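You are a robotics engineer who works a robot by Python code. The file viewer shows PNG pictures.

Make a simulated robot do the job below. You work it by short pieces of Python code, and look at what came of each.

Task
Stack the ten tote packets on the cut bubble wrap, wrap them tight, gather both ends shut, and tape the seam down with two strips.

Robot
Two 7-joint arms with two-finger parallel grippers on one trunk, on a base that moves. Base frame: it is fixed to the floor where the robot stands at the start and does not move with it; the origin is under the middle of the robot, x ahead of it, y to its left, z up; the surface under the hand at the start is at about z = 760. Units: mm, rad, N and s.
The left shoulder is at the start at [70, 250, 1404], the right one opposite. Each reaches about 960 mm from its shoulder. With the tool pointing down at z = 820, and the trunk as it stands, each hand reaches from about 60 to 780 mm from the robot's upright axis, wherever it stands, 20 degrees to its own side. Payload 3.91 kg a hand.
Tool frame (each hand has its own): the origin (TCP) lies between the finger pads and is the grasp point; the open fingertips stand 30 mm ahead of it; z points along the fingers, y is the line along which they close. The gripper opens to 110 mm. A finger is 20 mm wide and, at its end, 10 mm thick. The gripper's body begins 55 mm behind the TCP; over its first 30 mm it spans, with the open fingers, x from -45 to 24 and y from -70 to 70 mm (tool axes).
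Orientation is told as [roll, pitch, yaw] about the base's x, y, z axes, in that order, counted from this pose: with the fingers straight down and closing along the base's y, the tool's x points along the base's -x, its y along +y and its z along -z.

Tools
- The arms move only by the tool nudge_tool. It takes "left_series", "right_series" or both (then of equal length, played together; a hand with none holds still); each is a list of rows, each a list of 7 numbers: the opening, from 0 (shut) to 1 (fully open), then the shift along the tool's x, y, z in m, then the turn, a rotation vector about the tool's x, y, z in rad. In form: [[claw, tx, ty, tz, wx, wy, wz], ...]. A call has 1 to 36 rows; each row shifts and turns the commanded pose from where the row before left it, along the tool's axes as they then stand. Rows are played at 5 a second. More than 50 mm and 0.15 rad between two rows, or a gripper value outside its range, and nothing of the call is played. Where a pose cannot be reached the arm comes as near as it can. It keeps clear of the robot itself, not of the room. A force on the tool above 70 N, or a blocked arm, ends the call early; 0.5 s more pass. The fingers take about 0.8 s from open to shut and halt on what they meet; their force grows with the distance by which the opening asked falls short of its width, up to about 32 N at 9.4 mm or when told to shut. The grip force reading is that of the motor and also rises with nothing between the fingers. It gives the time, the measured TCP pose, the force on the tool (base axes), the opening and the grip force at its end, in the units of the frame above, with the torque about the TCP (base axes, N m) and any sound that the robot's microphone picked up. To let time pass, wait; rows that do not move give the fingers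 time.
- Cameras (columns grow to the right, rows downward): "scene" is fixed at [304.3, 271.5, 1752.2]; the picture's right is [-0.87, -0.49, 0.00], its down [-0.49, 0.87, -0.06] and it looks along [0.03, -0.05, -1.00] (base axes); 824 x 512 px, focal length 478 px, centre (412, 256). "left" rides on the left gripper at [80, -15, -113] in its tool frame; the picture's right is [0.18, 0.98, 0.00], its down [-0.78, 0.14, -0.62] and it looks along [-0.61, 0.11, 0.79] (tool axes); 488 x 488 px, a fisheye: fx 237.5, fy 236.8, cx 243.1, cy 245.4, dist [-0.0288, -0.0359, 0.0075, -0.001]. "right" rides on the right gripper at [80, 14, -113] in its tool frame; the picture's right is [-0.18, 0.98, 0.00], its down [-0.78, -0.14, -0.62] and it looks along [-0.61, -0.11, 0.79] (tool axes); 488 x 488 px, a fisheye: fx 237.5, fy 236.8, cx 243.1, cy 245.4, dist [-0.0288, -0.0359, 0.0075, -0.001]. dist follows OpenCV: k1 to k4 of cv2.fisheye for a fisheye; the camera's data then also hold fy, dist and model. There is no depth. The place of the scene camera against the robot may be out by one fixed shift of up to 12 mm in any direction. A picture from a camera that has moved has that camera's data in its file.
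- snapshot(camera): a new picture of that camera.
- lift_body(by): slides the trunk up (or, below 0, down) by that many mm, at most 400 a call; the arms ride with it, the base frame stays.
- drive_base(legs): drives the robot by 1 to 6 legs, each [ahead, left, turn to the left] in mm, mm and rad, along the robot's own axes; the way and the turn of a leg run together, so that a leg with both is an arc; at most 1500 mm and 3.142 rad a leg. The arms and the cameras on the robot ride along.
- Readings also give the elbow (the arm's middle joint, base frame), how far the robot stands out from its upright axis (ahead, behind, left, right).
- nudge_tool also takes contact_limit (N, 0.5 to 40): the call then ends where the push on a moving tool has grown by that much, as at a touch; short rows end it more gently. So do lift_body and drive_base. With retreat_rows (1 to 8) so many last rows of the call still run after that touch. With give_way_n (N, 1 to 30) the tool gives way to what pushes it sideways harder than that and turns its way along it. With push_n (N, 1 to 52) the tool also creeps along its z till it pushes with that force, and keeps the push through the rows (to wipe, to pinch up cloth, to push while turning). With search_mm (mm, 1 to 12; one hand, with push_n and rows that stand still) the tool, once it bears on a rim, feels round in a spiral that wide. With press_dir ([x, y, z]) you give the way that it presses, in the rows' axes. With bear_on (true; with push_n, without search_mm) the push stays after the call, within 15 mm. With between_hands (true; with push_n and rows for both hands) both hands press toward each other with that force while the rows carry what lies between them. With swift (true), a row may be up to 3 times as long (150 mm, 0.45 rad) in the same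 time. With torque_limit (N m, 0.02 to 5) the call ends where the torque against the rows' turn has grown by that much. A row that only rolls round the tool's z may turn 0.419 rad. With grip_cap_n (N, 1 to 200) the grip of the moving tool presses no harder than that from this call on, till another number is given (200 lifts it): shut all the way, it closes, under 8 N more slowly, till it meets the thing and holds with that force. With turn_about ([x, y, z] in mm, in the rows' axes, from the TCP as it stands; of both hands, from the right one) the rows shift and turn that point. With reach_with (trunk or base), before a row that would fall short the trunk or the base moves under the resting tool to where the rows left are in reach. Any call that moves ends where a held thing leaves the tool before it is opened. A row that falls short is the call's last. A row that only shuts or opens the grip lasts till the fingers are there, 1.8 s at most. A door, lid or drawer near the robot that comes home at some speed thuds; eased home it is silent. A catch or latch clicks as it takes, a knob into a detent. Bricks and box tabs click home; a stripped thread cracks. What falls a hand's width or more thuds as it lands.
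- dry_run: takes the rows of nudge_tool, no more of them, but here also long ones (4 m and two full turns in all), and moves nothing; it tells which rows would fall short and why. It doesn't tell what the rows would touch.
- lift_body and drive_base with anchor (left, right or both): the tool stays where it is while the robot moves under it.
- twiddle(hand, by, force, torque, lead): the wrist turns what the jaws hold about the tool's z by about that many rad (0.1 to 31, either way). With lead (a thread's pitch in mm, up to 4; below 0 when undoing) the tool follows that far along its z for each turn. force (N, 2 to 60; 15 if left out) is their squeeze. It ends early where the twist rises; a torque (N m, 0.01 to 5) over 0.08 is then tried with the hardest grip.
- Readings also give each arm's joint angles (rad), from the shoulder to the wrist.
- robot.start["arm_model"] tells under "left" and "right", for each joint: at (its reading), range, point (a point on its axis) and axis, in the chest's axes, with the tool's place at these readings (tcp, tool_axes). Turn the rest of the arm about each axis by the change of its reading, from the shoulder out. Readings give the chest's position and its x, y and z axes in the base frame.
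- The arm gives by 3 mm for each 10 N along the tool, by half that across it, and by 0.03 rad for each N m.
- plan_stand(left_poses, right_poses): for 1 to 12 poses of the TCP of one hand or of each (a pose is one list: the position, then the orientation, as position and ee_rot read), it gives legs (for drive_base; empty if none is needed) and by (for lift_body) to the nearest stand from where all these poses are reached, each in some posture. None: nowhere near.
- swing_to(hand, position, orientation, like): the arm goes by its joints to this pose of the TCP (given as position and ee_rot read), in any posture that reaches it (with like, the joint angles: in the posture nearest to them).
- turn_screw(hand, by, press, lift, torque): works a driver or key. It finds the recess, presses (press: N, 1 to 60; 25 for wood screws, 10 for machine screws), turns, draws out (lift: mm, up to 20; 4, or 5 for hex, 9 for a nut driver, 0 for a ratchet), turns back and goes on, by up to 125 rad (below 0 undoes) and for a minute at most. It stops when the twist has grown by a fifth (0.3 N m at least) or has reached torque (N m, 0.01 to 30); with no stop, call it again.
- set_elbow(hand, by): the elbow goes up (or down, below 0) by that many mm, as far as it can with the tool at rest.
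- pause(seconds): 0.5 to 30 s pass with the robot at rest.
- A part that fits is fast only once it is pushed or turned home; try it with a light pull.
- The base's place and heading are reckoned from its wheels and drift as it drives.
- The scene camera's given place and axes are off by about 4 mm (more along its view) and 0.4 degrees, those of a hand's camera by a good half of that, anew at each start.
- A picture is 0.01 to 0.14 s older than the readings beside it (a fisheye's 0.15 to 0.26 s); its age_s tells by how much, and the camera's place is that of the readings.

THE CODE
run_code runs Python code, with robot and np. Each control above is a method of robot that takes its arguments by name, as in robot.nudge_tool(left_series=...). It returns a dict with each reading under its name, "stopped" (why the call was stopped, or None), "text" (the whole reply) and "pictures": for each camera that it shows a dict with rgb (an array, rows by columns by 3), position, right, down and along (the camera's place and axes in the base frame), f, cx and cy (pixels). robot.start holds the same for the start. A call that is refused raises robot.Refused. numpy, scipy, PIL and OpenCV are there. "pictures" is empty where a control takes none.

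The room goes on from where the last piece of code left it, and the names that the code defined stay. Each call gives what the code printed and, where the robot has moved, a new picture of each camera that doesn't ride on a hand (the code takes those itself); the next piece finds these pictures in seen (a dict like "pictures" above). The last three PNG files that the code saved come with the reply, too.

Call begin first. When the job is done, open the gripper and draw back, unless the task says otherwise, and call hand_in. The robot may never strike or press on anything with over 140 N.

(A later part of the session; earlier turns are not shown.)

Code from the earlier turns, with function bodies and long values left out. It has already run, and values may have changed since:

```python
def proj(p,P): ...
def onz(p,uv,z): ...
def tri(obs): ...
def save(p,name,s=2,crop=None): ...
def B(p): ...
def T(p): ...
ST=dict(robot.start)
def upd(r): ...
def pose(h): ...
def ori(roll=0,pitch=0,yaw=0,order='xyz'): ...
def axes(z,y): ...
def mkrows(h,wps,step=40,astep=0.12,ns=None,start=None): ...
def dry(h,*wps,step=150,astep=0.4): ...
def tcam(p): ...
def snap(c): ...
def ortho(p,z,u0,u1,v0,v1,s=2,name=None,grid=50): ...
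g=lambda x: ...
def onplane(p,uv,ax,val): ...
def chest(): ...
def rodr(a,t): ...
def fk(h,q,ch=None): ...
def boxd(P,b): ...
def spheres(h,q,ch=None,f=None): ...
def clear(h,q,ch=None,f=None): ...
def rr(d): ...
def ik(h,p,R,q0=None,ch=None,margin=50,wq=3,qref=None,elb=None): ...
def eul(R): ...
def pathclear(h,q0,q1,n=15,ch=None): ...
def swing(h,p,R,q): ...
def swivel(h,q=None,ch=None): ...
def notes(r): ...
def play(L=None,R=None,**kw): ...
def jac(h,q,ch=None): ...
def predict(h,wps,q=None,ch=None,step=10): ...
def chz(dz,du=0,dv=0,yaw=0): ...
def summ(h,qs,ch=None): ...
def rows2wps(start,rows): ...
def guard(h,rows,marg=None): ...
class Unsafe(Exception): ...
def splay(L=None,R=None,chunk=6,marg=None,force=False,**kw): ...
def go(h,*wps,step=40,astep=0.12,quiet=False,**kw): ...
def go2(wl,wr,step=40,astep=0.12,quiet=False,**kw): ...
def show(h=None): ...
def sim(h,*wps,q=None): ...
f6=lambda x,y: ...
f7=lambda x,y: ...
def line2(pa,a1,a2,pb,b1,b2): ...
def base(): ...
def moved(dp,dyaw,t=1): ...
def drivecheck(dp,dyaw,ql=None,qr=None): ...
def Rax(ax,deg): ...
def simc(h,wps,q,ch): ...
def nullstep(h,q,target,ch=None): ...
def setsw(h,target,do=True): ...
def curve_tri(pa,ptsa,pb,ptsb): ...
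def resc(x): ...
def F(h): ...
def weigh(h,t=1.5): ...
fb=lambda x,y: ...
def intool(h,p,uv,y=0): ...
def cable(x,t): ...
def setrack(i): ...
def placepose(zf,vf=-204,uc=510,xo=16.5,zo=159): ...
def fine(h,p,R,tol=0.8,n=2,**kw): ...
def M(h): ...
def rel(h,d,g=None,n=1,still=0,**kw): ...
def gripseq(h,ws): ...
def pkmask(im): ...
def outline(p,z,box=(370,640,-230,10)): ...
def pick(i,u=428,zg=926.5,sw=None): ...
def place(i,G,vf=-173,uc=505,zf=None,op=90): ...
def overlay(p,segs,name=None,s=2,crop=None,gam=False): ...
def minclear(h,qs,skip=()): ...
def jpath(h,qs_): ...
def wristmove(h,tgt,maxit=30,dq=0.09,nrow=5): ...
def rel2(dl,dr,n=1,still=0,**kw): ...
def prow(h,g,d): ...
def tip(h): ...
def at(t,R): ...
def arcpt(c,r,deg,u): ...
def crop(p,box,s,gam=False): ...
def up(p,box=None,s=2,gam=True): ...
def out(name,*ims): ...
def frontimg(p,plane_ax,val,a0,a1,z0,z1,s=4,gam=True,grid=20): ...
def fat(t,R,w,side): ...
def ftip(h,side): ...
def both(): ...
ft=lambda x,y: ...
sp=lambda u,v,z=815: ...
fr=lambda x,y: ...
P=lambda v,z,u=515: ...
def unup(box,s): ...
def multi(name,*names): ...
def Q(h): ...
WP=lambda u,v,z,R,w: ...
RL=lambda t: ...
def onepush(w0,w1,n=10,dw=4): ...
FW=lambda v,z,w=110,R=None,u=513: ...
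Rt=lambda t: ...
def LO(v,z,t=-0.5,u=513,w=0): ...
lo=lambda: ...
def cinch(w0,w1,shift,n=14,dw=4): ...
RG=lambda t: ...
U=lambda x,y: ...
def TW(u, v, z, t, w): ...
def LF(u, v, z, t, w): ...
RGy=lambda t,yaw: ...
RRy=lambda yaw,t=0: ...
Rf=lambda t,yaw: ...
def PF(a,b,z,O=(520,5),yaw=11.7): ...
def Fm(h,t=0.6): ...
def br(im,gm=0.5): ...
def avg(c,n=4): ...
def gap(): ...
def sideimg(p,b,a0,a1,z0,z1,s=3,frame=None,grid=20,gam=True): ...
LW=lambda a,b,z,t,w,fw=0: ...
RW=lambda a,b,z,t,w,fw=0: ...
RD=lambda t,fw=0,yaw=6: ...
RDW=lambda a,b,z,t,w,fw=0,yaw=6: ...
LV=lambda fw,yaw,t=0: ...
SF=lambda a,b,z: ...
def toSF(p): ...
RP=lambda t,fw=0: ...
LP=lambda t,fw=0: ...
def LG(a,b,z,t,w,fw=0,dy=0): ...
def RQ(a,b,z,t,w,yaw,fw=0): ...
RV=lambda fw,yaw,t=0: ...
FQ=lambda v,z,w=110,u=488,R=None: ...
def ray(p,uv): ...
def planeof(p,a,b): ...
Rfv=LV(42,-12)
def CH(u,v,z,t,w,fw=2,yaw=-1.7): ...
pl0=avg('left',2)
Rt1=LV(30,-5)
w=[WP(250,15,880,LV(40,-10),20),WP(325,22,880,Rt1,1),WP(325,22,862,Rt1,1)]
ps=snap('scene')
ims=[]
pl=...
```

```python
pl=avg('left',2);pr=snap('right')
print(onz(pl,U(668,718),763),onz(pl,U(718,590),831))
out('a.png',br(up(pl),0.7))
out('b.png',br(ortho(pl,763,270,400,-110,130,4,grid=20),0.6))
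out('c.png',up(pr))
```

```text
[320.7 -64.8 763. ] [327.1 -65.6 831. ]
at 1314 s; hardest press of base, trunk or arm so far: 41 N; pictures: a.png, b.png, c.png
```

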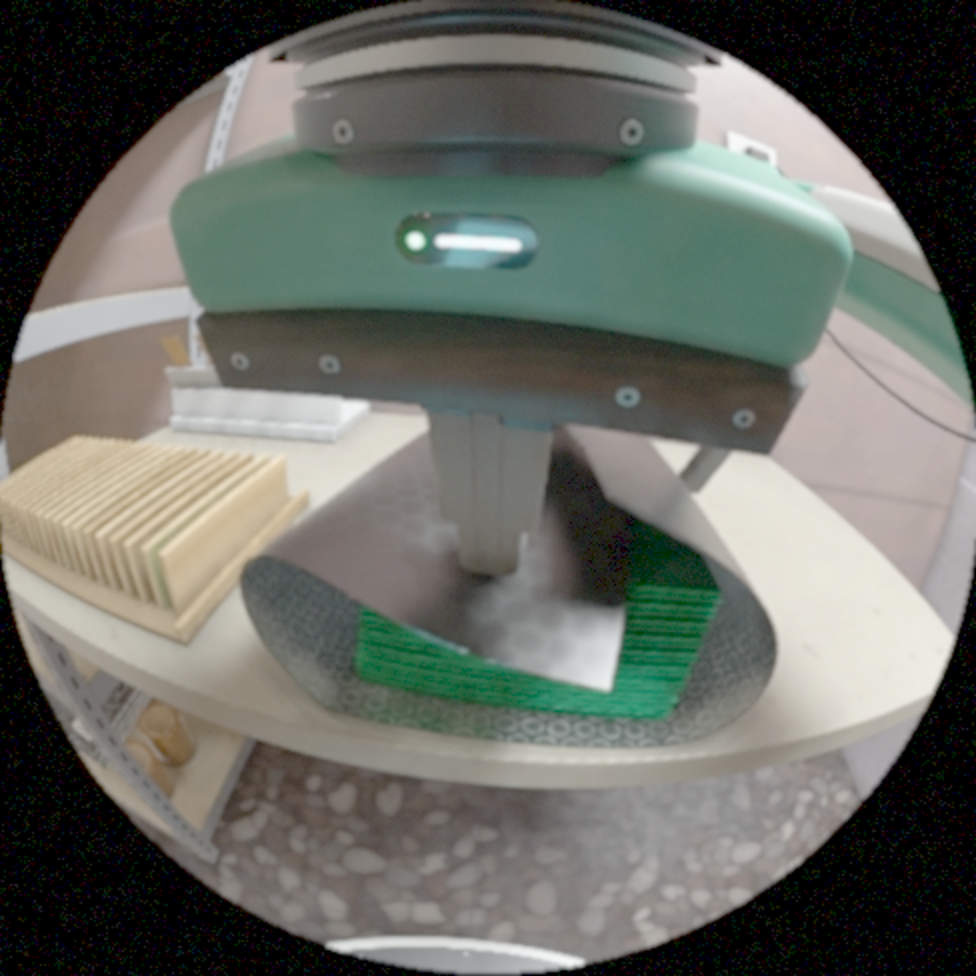

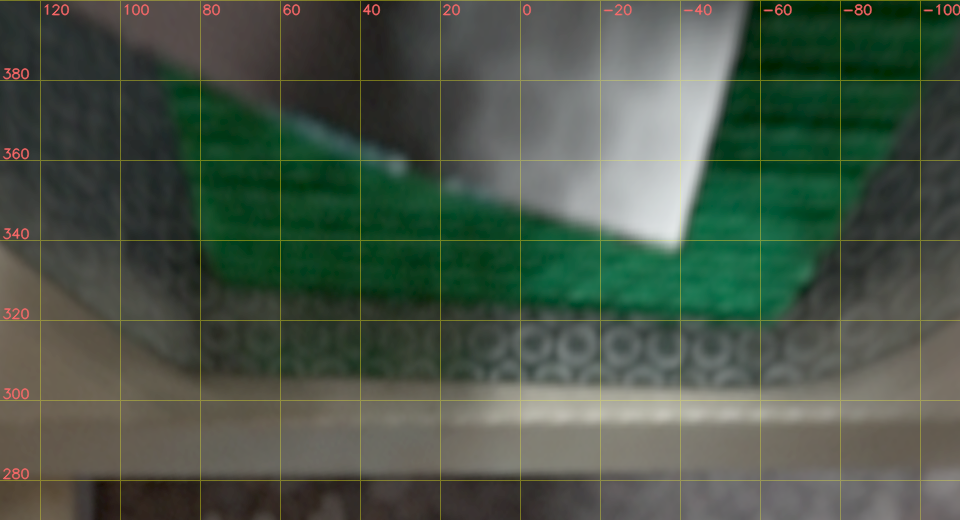

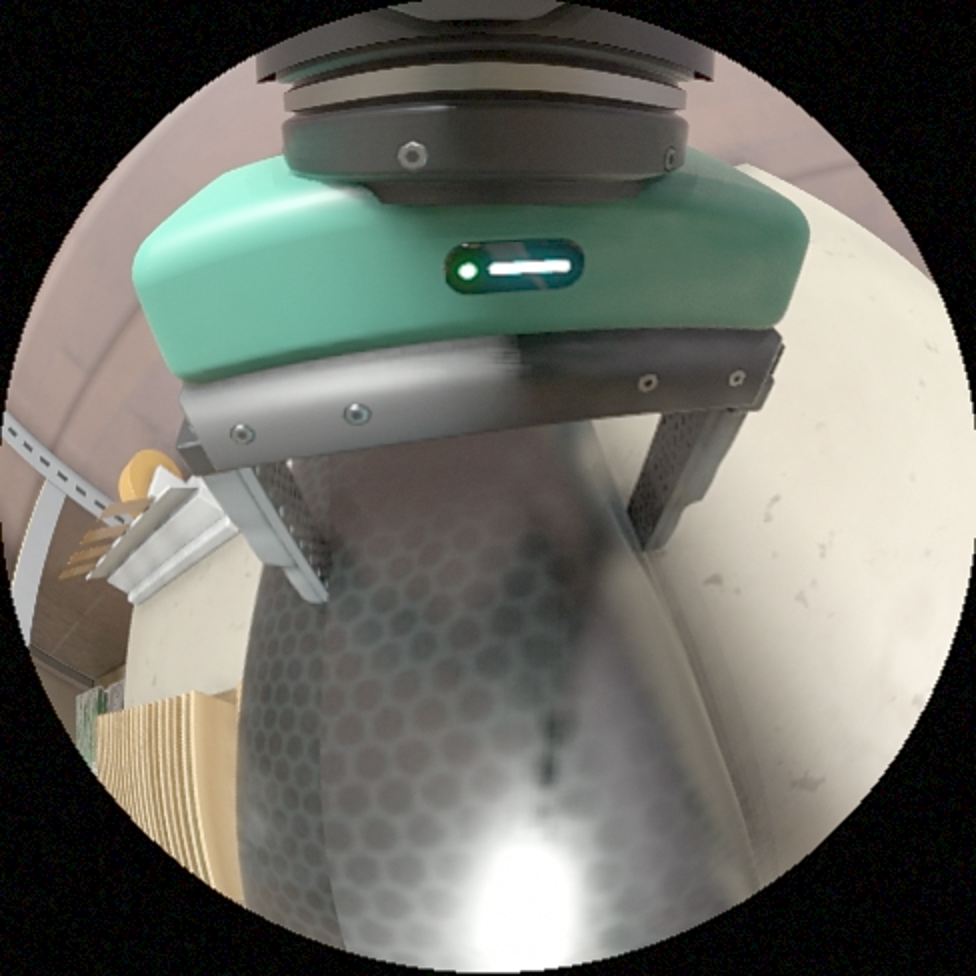

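```python
Rt1=LV(33,-5,6)
def walk(u,v,R,zc=839,wait=2.0):
    p=tip('left')
    go('left',WP(p[0],p[1],max(p[2],858),R,1),WP(u,v,858,R,1),WP(u,v,846,R,1),step=15,quiet=True)
    go('left',WP(u,v,zc,R,1),step=2.5,quiet=True)
    print(tip('left'),F('left'))
    notes(upd(robot.pause(seconds=wait)));print(tip('left'),F('left'))
walk(362,10,Rt1,839.5)
pl=avg('left',2)
out('a.png',br(up(pl),0.7))
out('b.png',br(ortho(pl,763,270,440,-110,130,4,grid=20),0.6))
```

```text
[362.2   9.2 841.1] [ 1.2 -1.1  4.5]
[362.3   9.4 841. ] [ 1.3 -0.4  4.1]
at 1319 s; hardest press of base, trunk or arm so far: 41 N; pictures: scene, a.png, b.png
```

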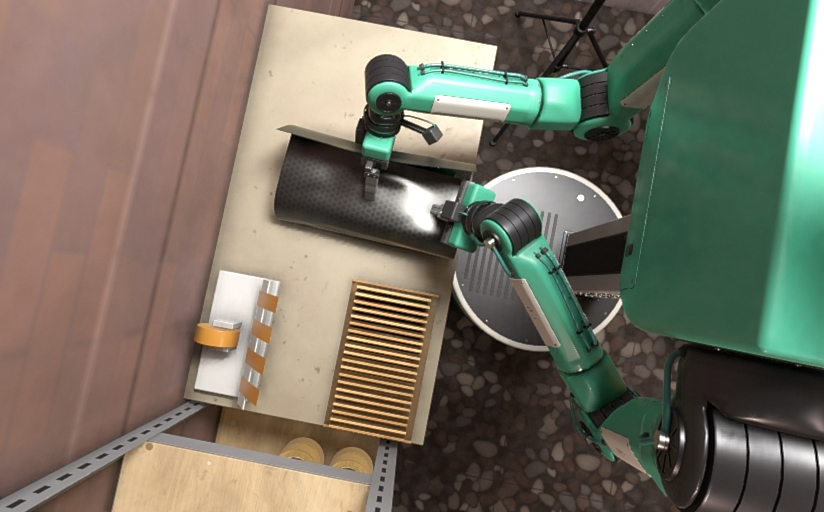

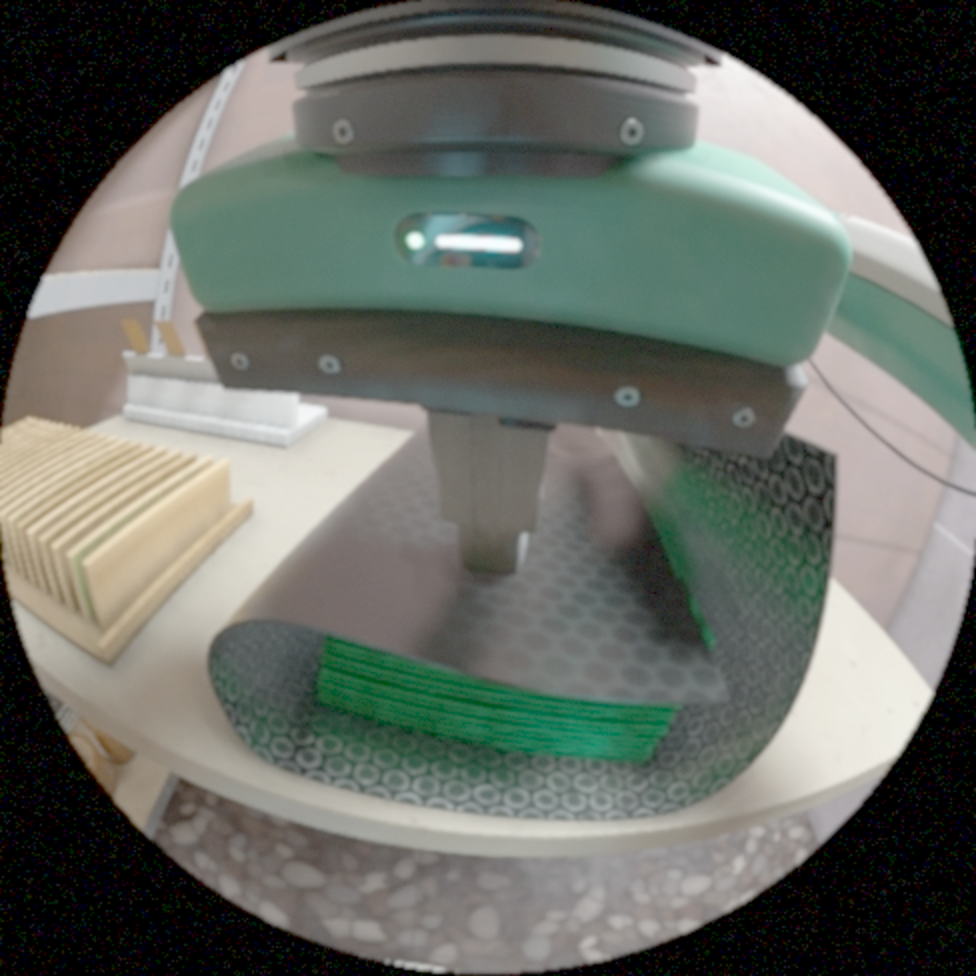

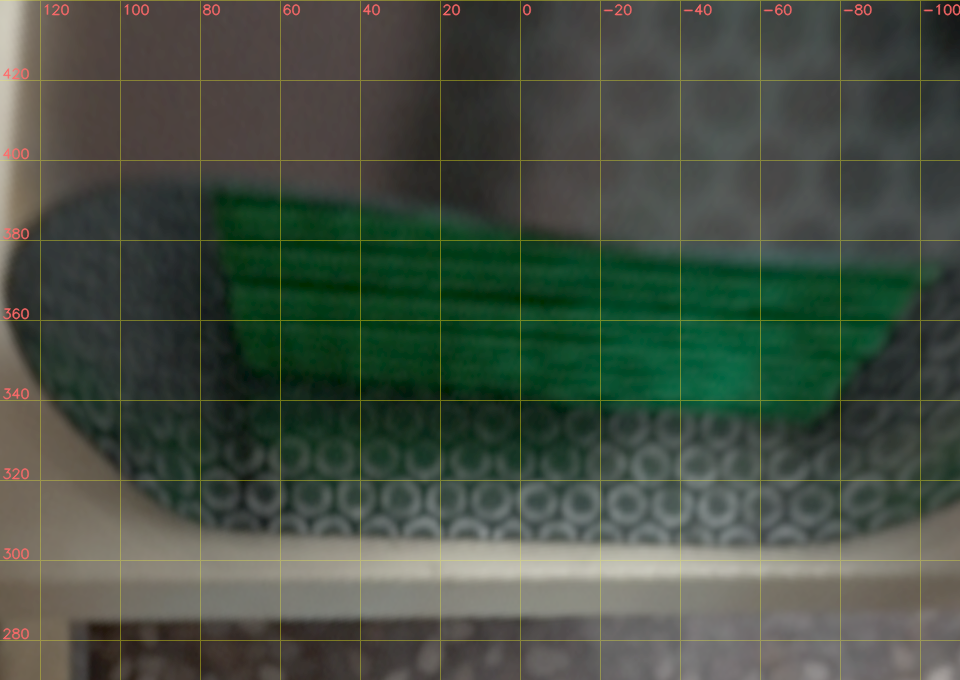

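```python
notes(upd(robot.pause(seconds=3)));print(tip('left'),F('left'),F('right'))
pl=avg('left',2);pr=snap('right');ps=snap('scene')
out('a.png',up(pr))
out('b.png',br(ortho(pl,763,270,440,-110,130,4,grid=20),0.6))
out('c.png',ortho(ps,800,230,700,-160,140,2))
```

```text
[361.8  10.6 838.9] [0.6 0.6 0.7] [ 0.9 -0.2 -0.1]
at 1324 s; hardest press of base, trunk or arm so far: 41 N; pictures: scene, a.png, b.png, c.png
```

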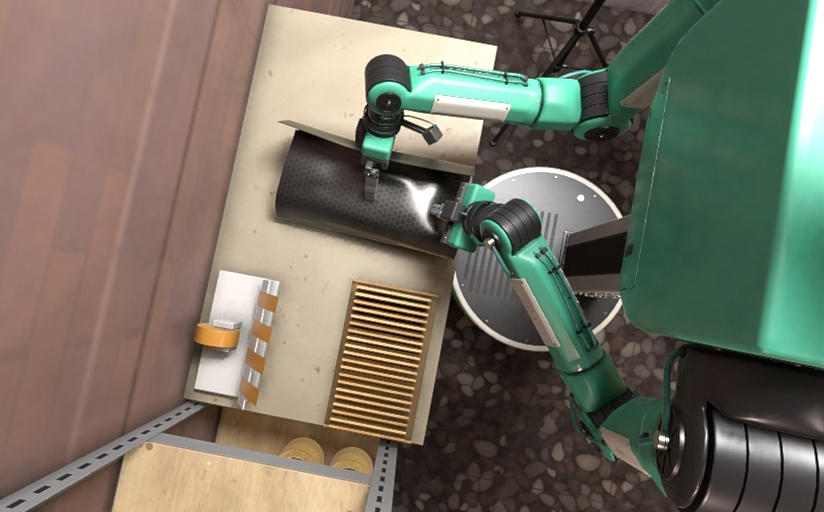

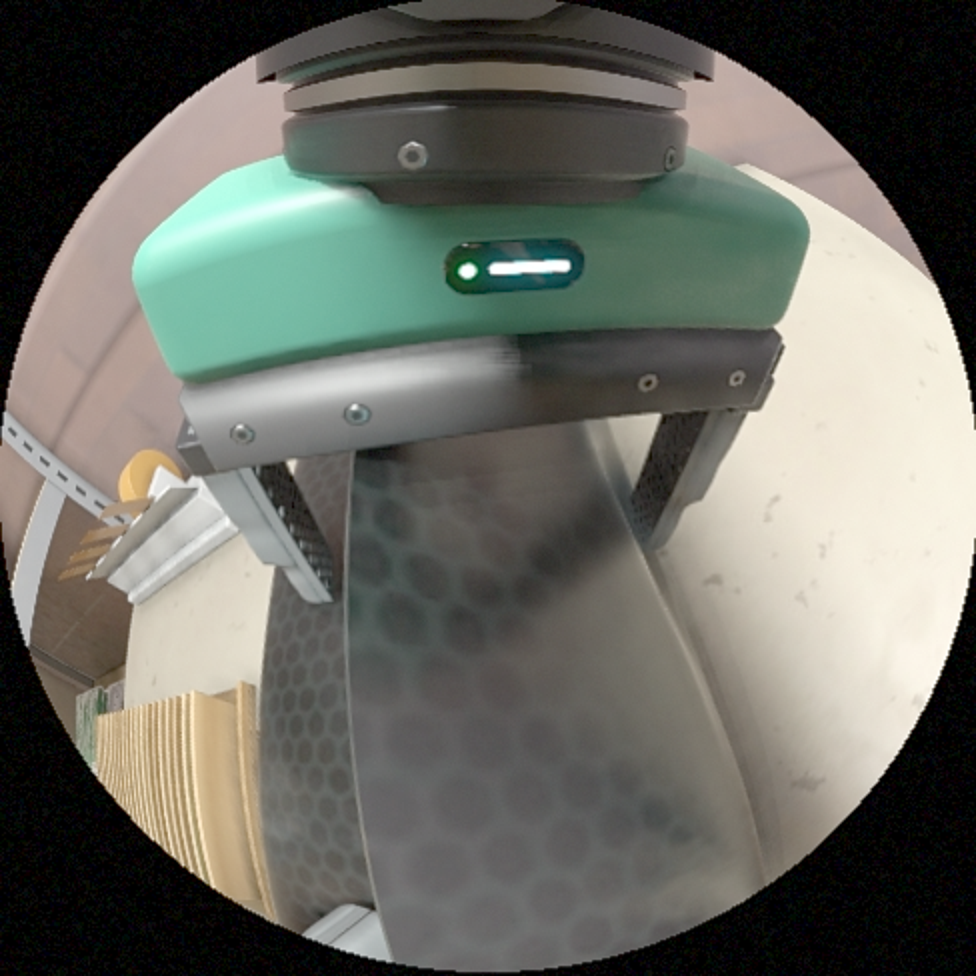

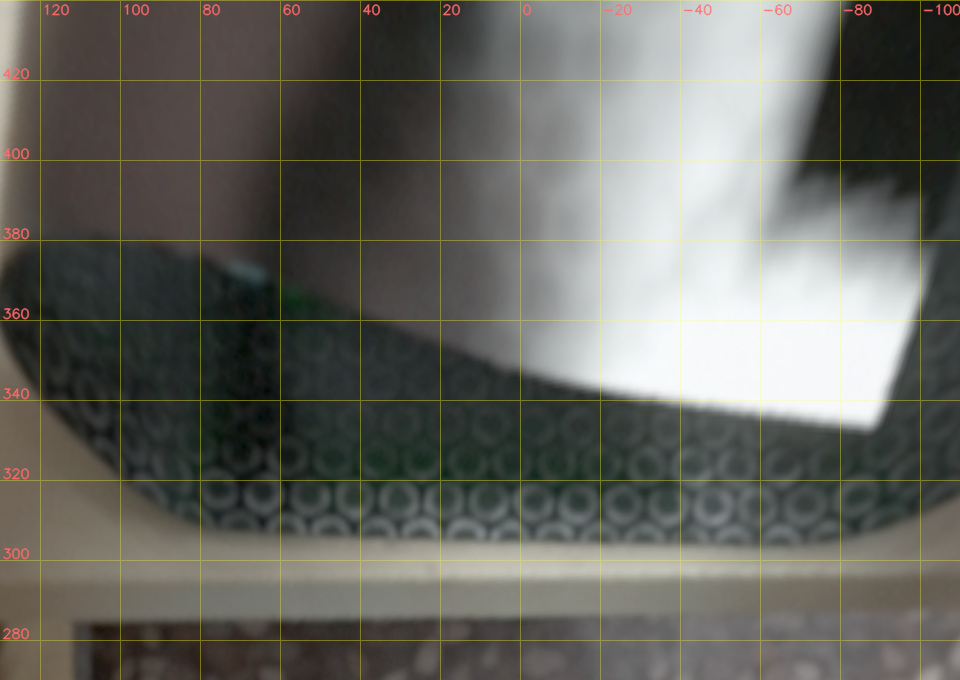

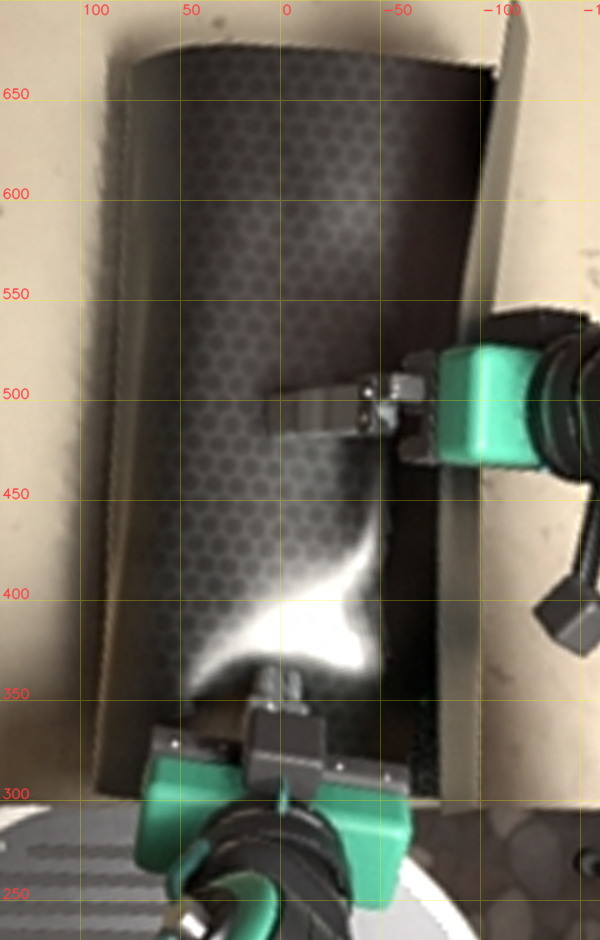

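```python
def frontview(v=-5,u=262,z=815):
    p=tip('left')
    go('left',WP(p[0],p[1],max(p[2],872),pose('left')[1],None),WP(u+10,v,875,Rfv,110),WP(u,v,z,Rfv,110),quiet=True)
    return avg('left',2)
pl=frontview();show('left')
out('a.png',br(up(pl),0.7))
out('b.png',br(ortho(pl,763,280,440,-130,130,4,grid=20),0.55))
out('c.png',br(frontimg(pl,0,365,-130,130,745,905,4),0.6))
```

```text
left p [242.9  -1.3 835.4] z [0.66, -0.14, -0.74] y [0.2, 0.98, -0.0] F [ 0.3  0.1 -0.9] w 109.8 gf 0.0 elb [-70.  342.6 977.1] sw -21.1 q [-0.39, 0.28, -1.04, 2.06, -0.78, -1.14, 0.95] {}
at 1325 s; hardest press of base, trunk or arm so far: 41 N; pictures: scene, a.png, b.png, c.png
```

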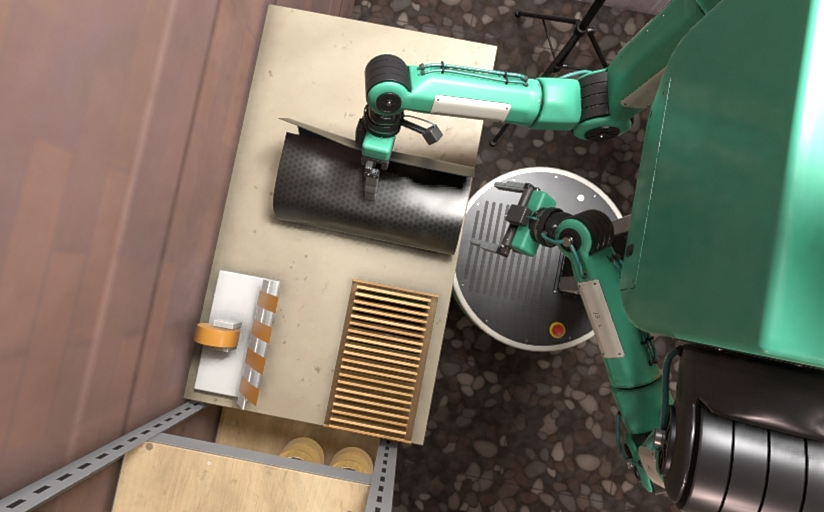

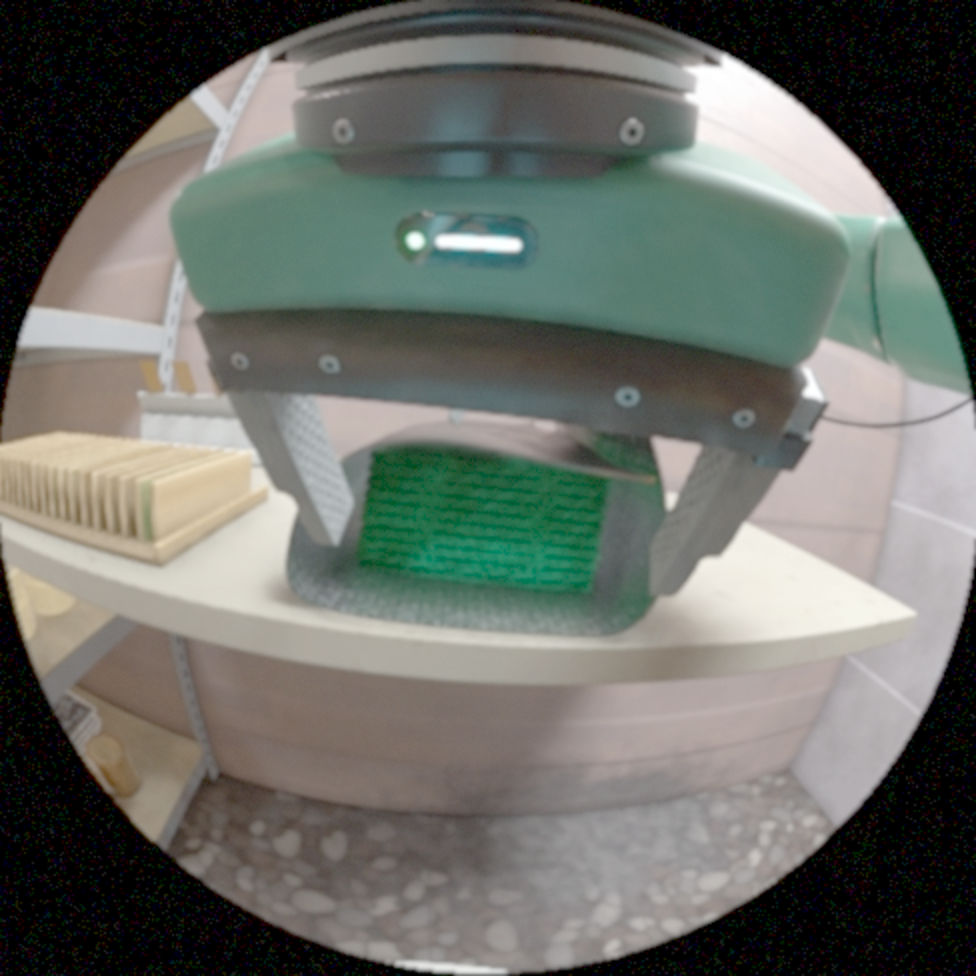

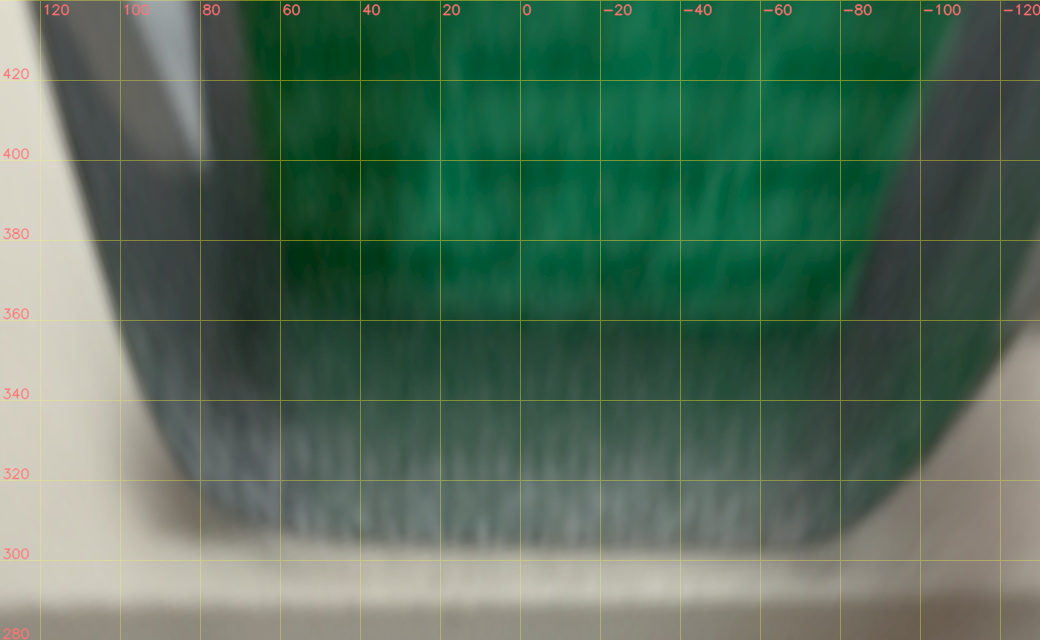

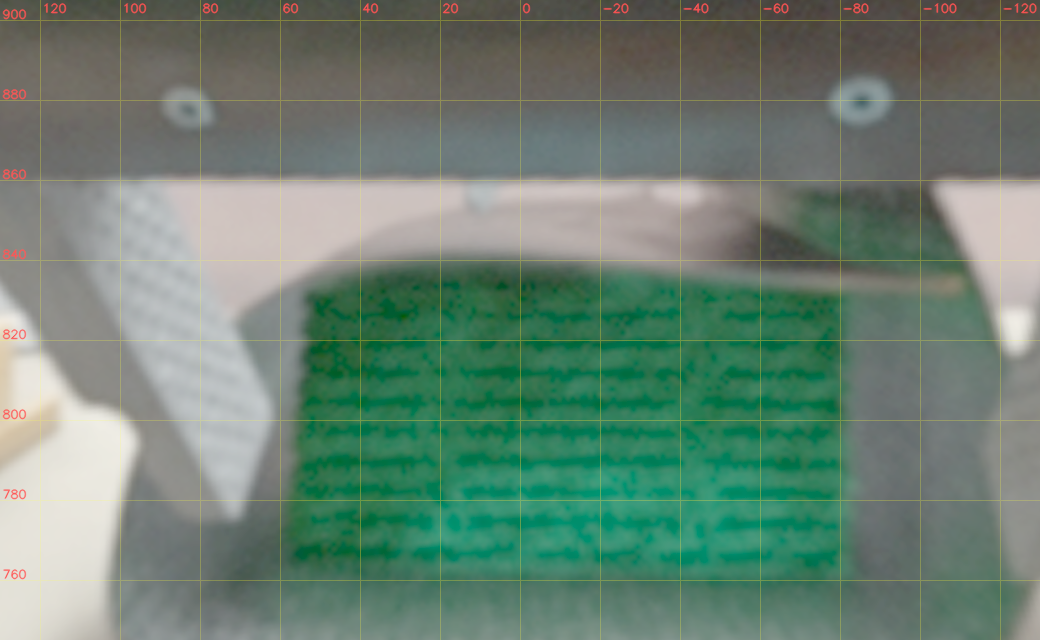

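```python
def lowc(R):
    return min((10*sx*R[:,0]+10*sy*R[:,1] for sx in(-1,1) for sy in(-1,1)),key=lambda d:d[2])
def CP(u,v,z,R,w=1):
    p=np.array([u,v,z],float)-lowc(R);return (at(p,R),R,w)
Rt2=LV(35,-5,28)
w=[WP(275,0,875,Rfv,1),CP(340,-20,875,Rt2),CP(380,-48,860,Rt2),CP(380,-48,842,Rt2)]
sim('left',*w)
for x in w: go('left',x,quiet=True,step=25)
show('left');print(lowc(Rt2))
pl=snap('left');pr=snap('right')
out('a.png',br(up(pl),0.7));out('b.png',up(pr))
```

```text
left {} lim [0.76, 0.67, 1.53, 0.27, 2.09, 0.73, 2.06] q [-0.05, 0.29, -0.88, 2.04, 0.07, -1.03, 0.7] elb [ 62.3 347.4 951.8] 12.8
left p [371.2 -41.4 871.4] z [0.46, -0.51, -0.72] y [0.35, 0.86, -0.38] F [ 0.1 -0.3  0.6] w 0.1 gf 25.4 elb [ 60.9 348.9 953.9] sw 12.5 q [-0.05, 0.29, -0.88, 2.04, 0.07, -1.02, 0.7] {}
[-4.7  9.3 -9.6]
at 1330 s; hardest press of base, trunk or arm so far: 41 N; pictures: scene, a.png, b.png
```

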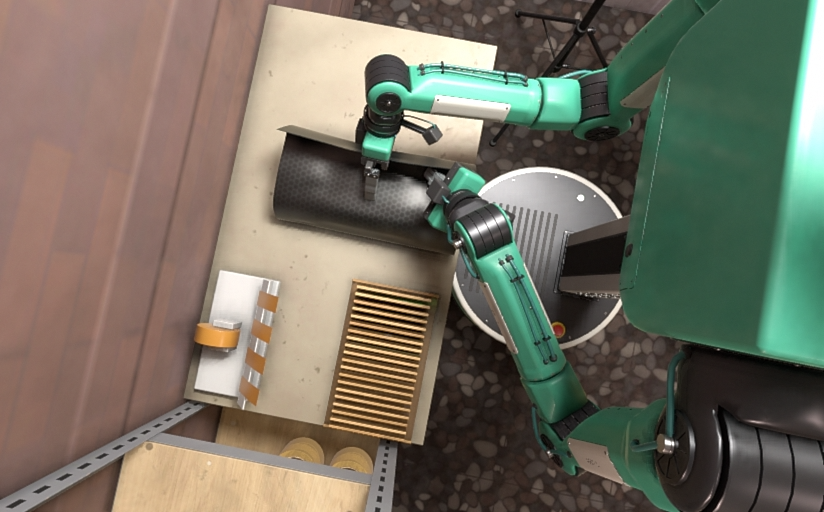

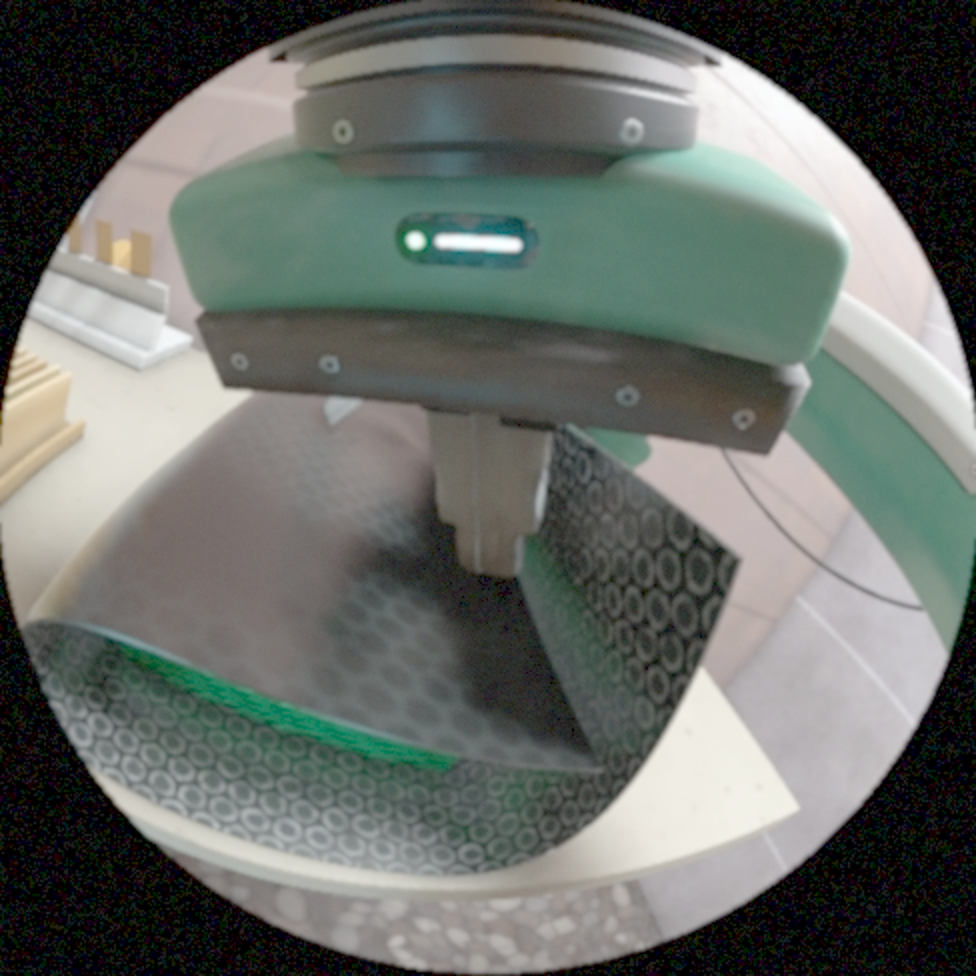

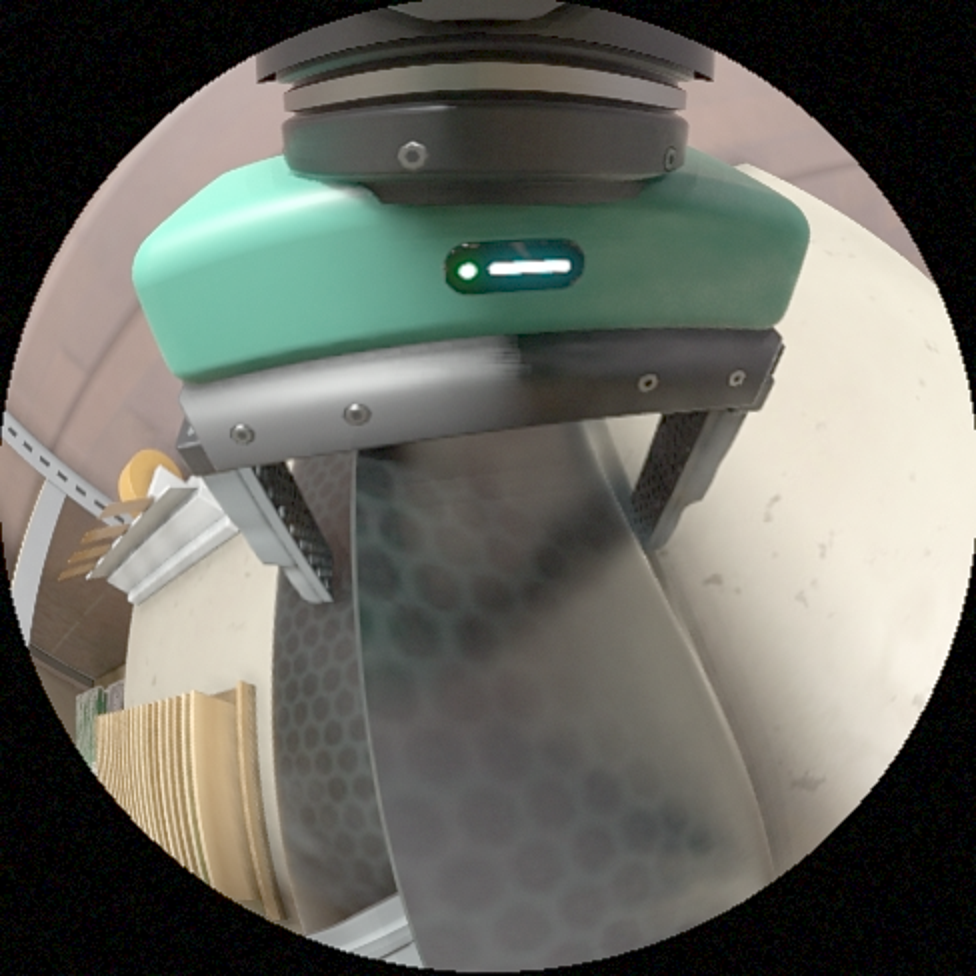

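```python
go('left',CP(380,-48,833,Rt2),step=3,quiet=True)
ims=[]
for k in range(5):
    pl=snap('left');f_=F('left');print(tip('left'),f_)
    ims.append(br(ortho(pl,763,290,410,-110,100,2,grid=20),0.55))
    if k>0 and f_[2]<1.5: break
    notes(upd(robot.pause(seconds=1)))
out('a.png',np.vstack(ims))
```

```text
[385.2 -57.2 844.1] [ 1.6 -0.1  3.6]
[385.3 -57.  844. ] [1.7 1.  3.6]
[385.4 -56.9 843.9] [0.6 0.2 3. ]
[383.6 -56.6 842.3] [0.1 0.6 0.9]
at 1335 s; hardest press of base, trunk or arm so far: 41 N; pictures: scene, a.png
```

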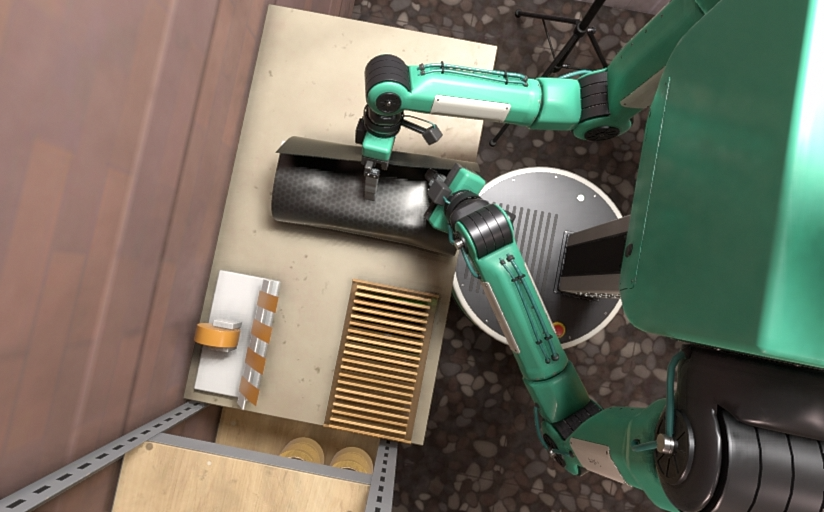

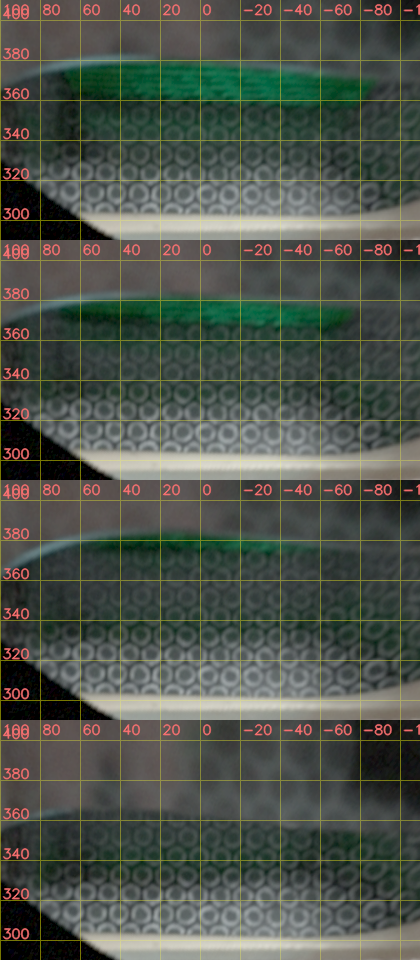

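```python
go('left',CP(372,-30,862,Rt2),CP(330,-5,870,LV(38,-8,15)),quiet=True)
pl=frontview();show('left');ps=snap('scene')
out('a.png',br(ortho(pl,763,280,440,-130,130,4,grid=20),0.55))
out('b.png',br(frontimg(pl,0,385,-130,130,745,905,4),0.6))
out('c.png',ortho(ps,800,230,700,-160,140,2))
```

```text
left p [240.1  -1.9 835. ] z [0.65, -0.13, -0.75] y [0.21, 0.98, 0.01] F [-0.2  0.4 -0.3] w 109.7 gf 0.1 elb [-66.4 346.6 975.8] sw -20.8 q [-0.38, 0.29, -1.05, 2.06, -0.78, -1.16, 0.95] {}
at 1339 s; hardest press of base, trunk or arm so far: 41 N; pictures: scene, a.png, b.png, c.png
```

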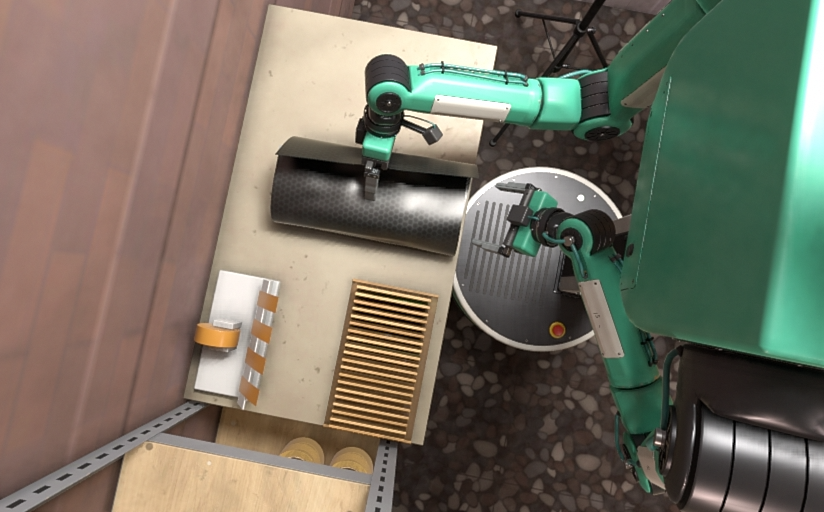

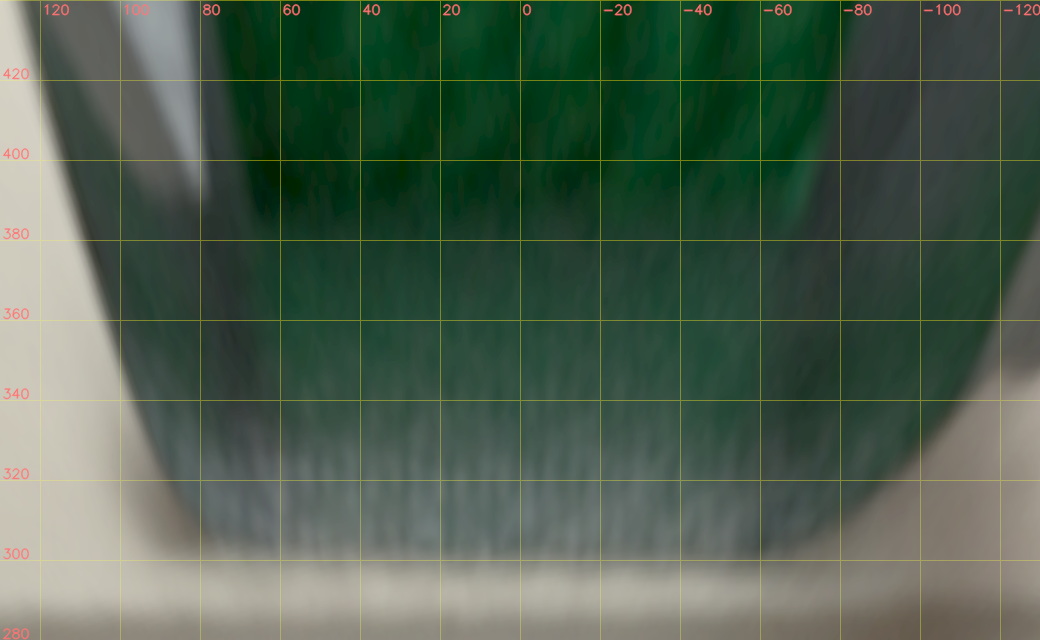

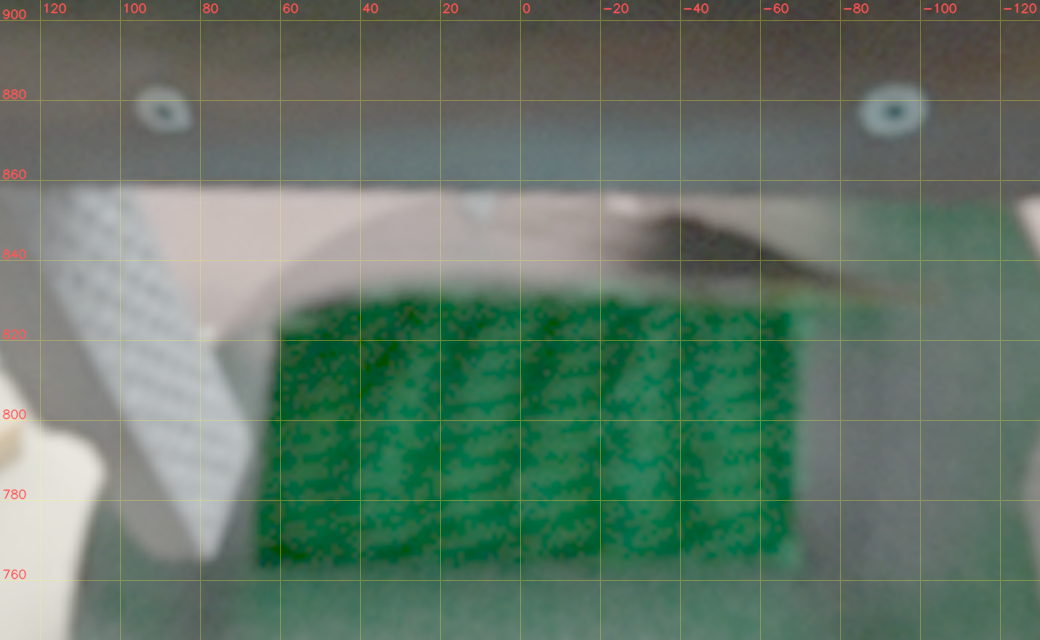

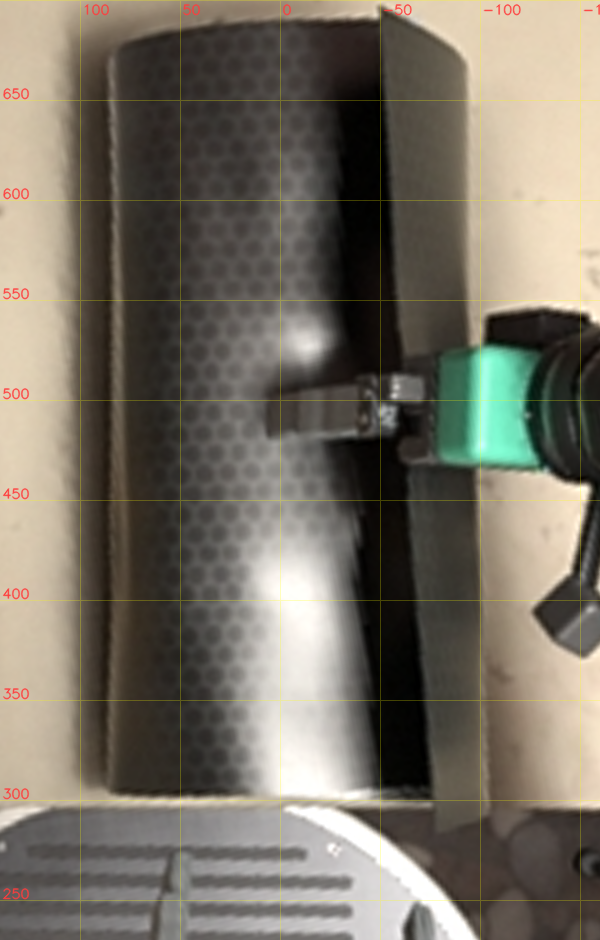

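```python
w=[WP(262,0,850,Rfv,60),WP(300,80,900,LV(35,-10,5),40),WP(400,130,930,LV(15,-5,15),60),WP(500,100,950,RG(25),70)]
sim('left',*w)
for x in w: go('left',x,quiet=True)
show('left')
w=[FQ(-90,815,105,R=RV(5,-1.6,24)),FQ(-87,840,90,R=RV(10,-1.6,16)),FQ(-84,856,72,R=RV(14,-1.6,10)),FQ(-82,857,70,u=440,R=RV(20,-1.6,10)),FQ(-82,855,70,u=385,R=RV(22,-1.6,10))]
sim('right',*w)
go('right',*w[:3],step=10)
pr=snap('right');pl=snap('left')
out('a.png',up(pr));out('b.png',up(pl))
```

```text
left {'post1': 119, 'rack': 119, 'divid': 119} lim [0.77, 0.68, 1.52, 0.09, 2.02, 0.15, 2.05] q [0.34, 0.28, -0.39, 1.9, 0.84, -1.86, 0.63] elb [214.  350.4 982.3] 23.5
left p [498.8 111.1 977.5] z [-0.03, -0.43, -0.9] y [0.05, 0.9, -0.43] F [ 0.5 -0.5 -1.2] w 69.3 gf 0.2 elb [225.1 391.  997. ] sw 31.9 q [0.39, 0.38, -0.5, 1.92, 0.94, -1.76, 0.72] {}
right {'soft': 73, 'soft2': 39} lim [0.91, 0.3, 2.04, 0.35, 2.48, 0.32, 2.54] q [-0.25, 0.01, -0.52, 2.16, -0.14, -1.52, 0.46] elb [ -12.1 -244.6  947.7] -9.0
right p [480.2 -54.4 890.8] z [0.24, 0.17, -0.95] y [-0.02, 0.99, 0.17] F [-0.1  0.  -0.3] w 71.5 gf 0.0 elb [ 110.  -214.9  940.6] sw -3.3 q [0.05, -0.07, -0.39, 1.91, 0.02, -1.69, 0.4] {'soft': 73}
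at 1346 s; hardest press of base, trunk or arm so far: 41 N; pictures: scene, a.png, b.png
```

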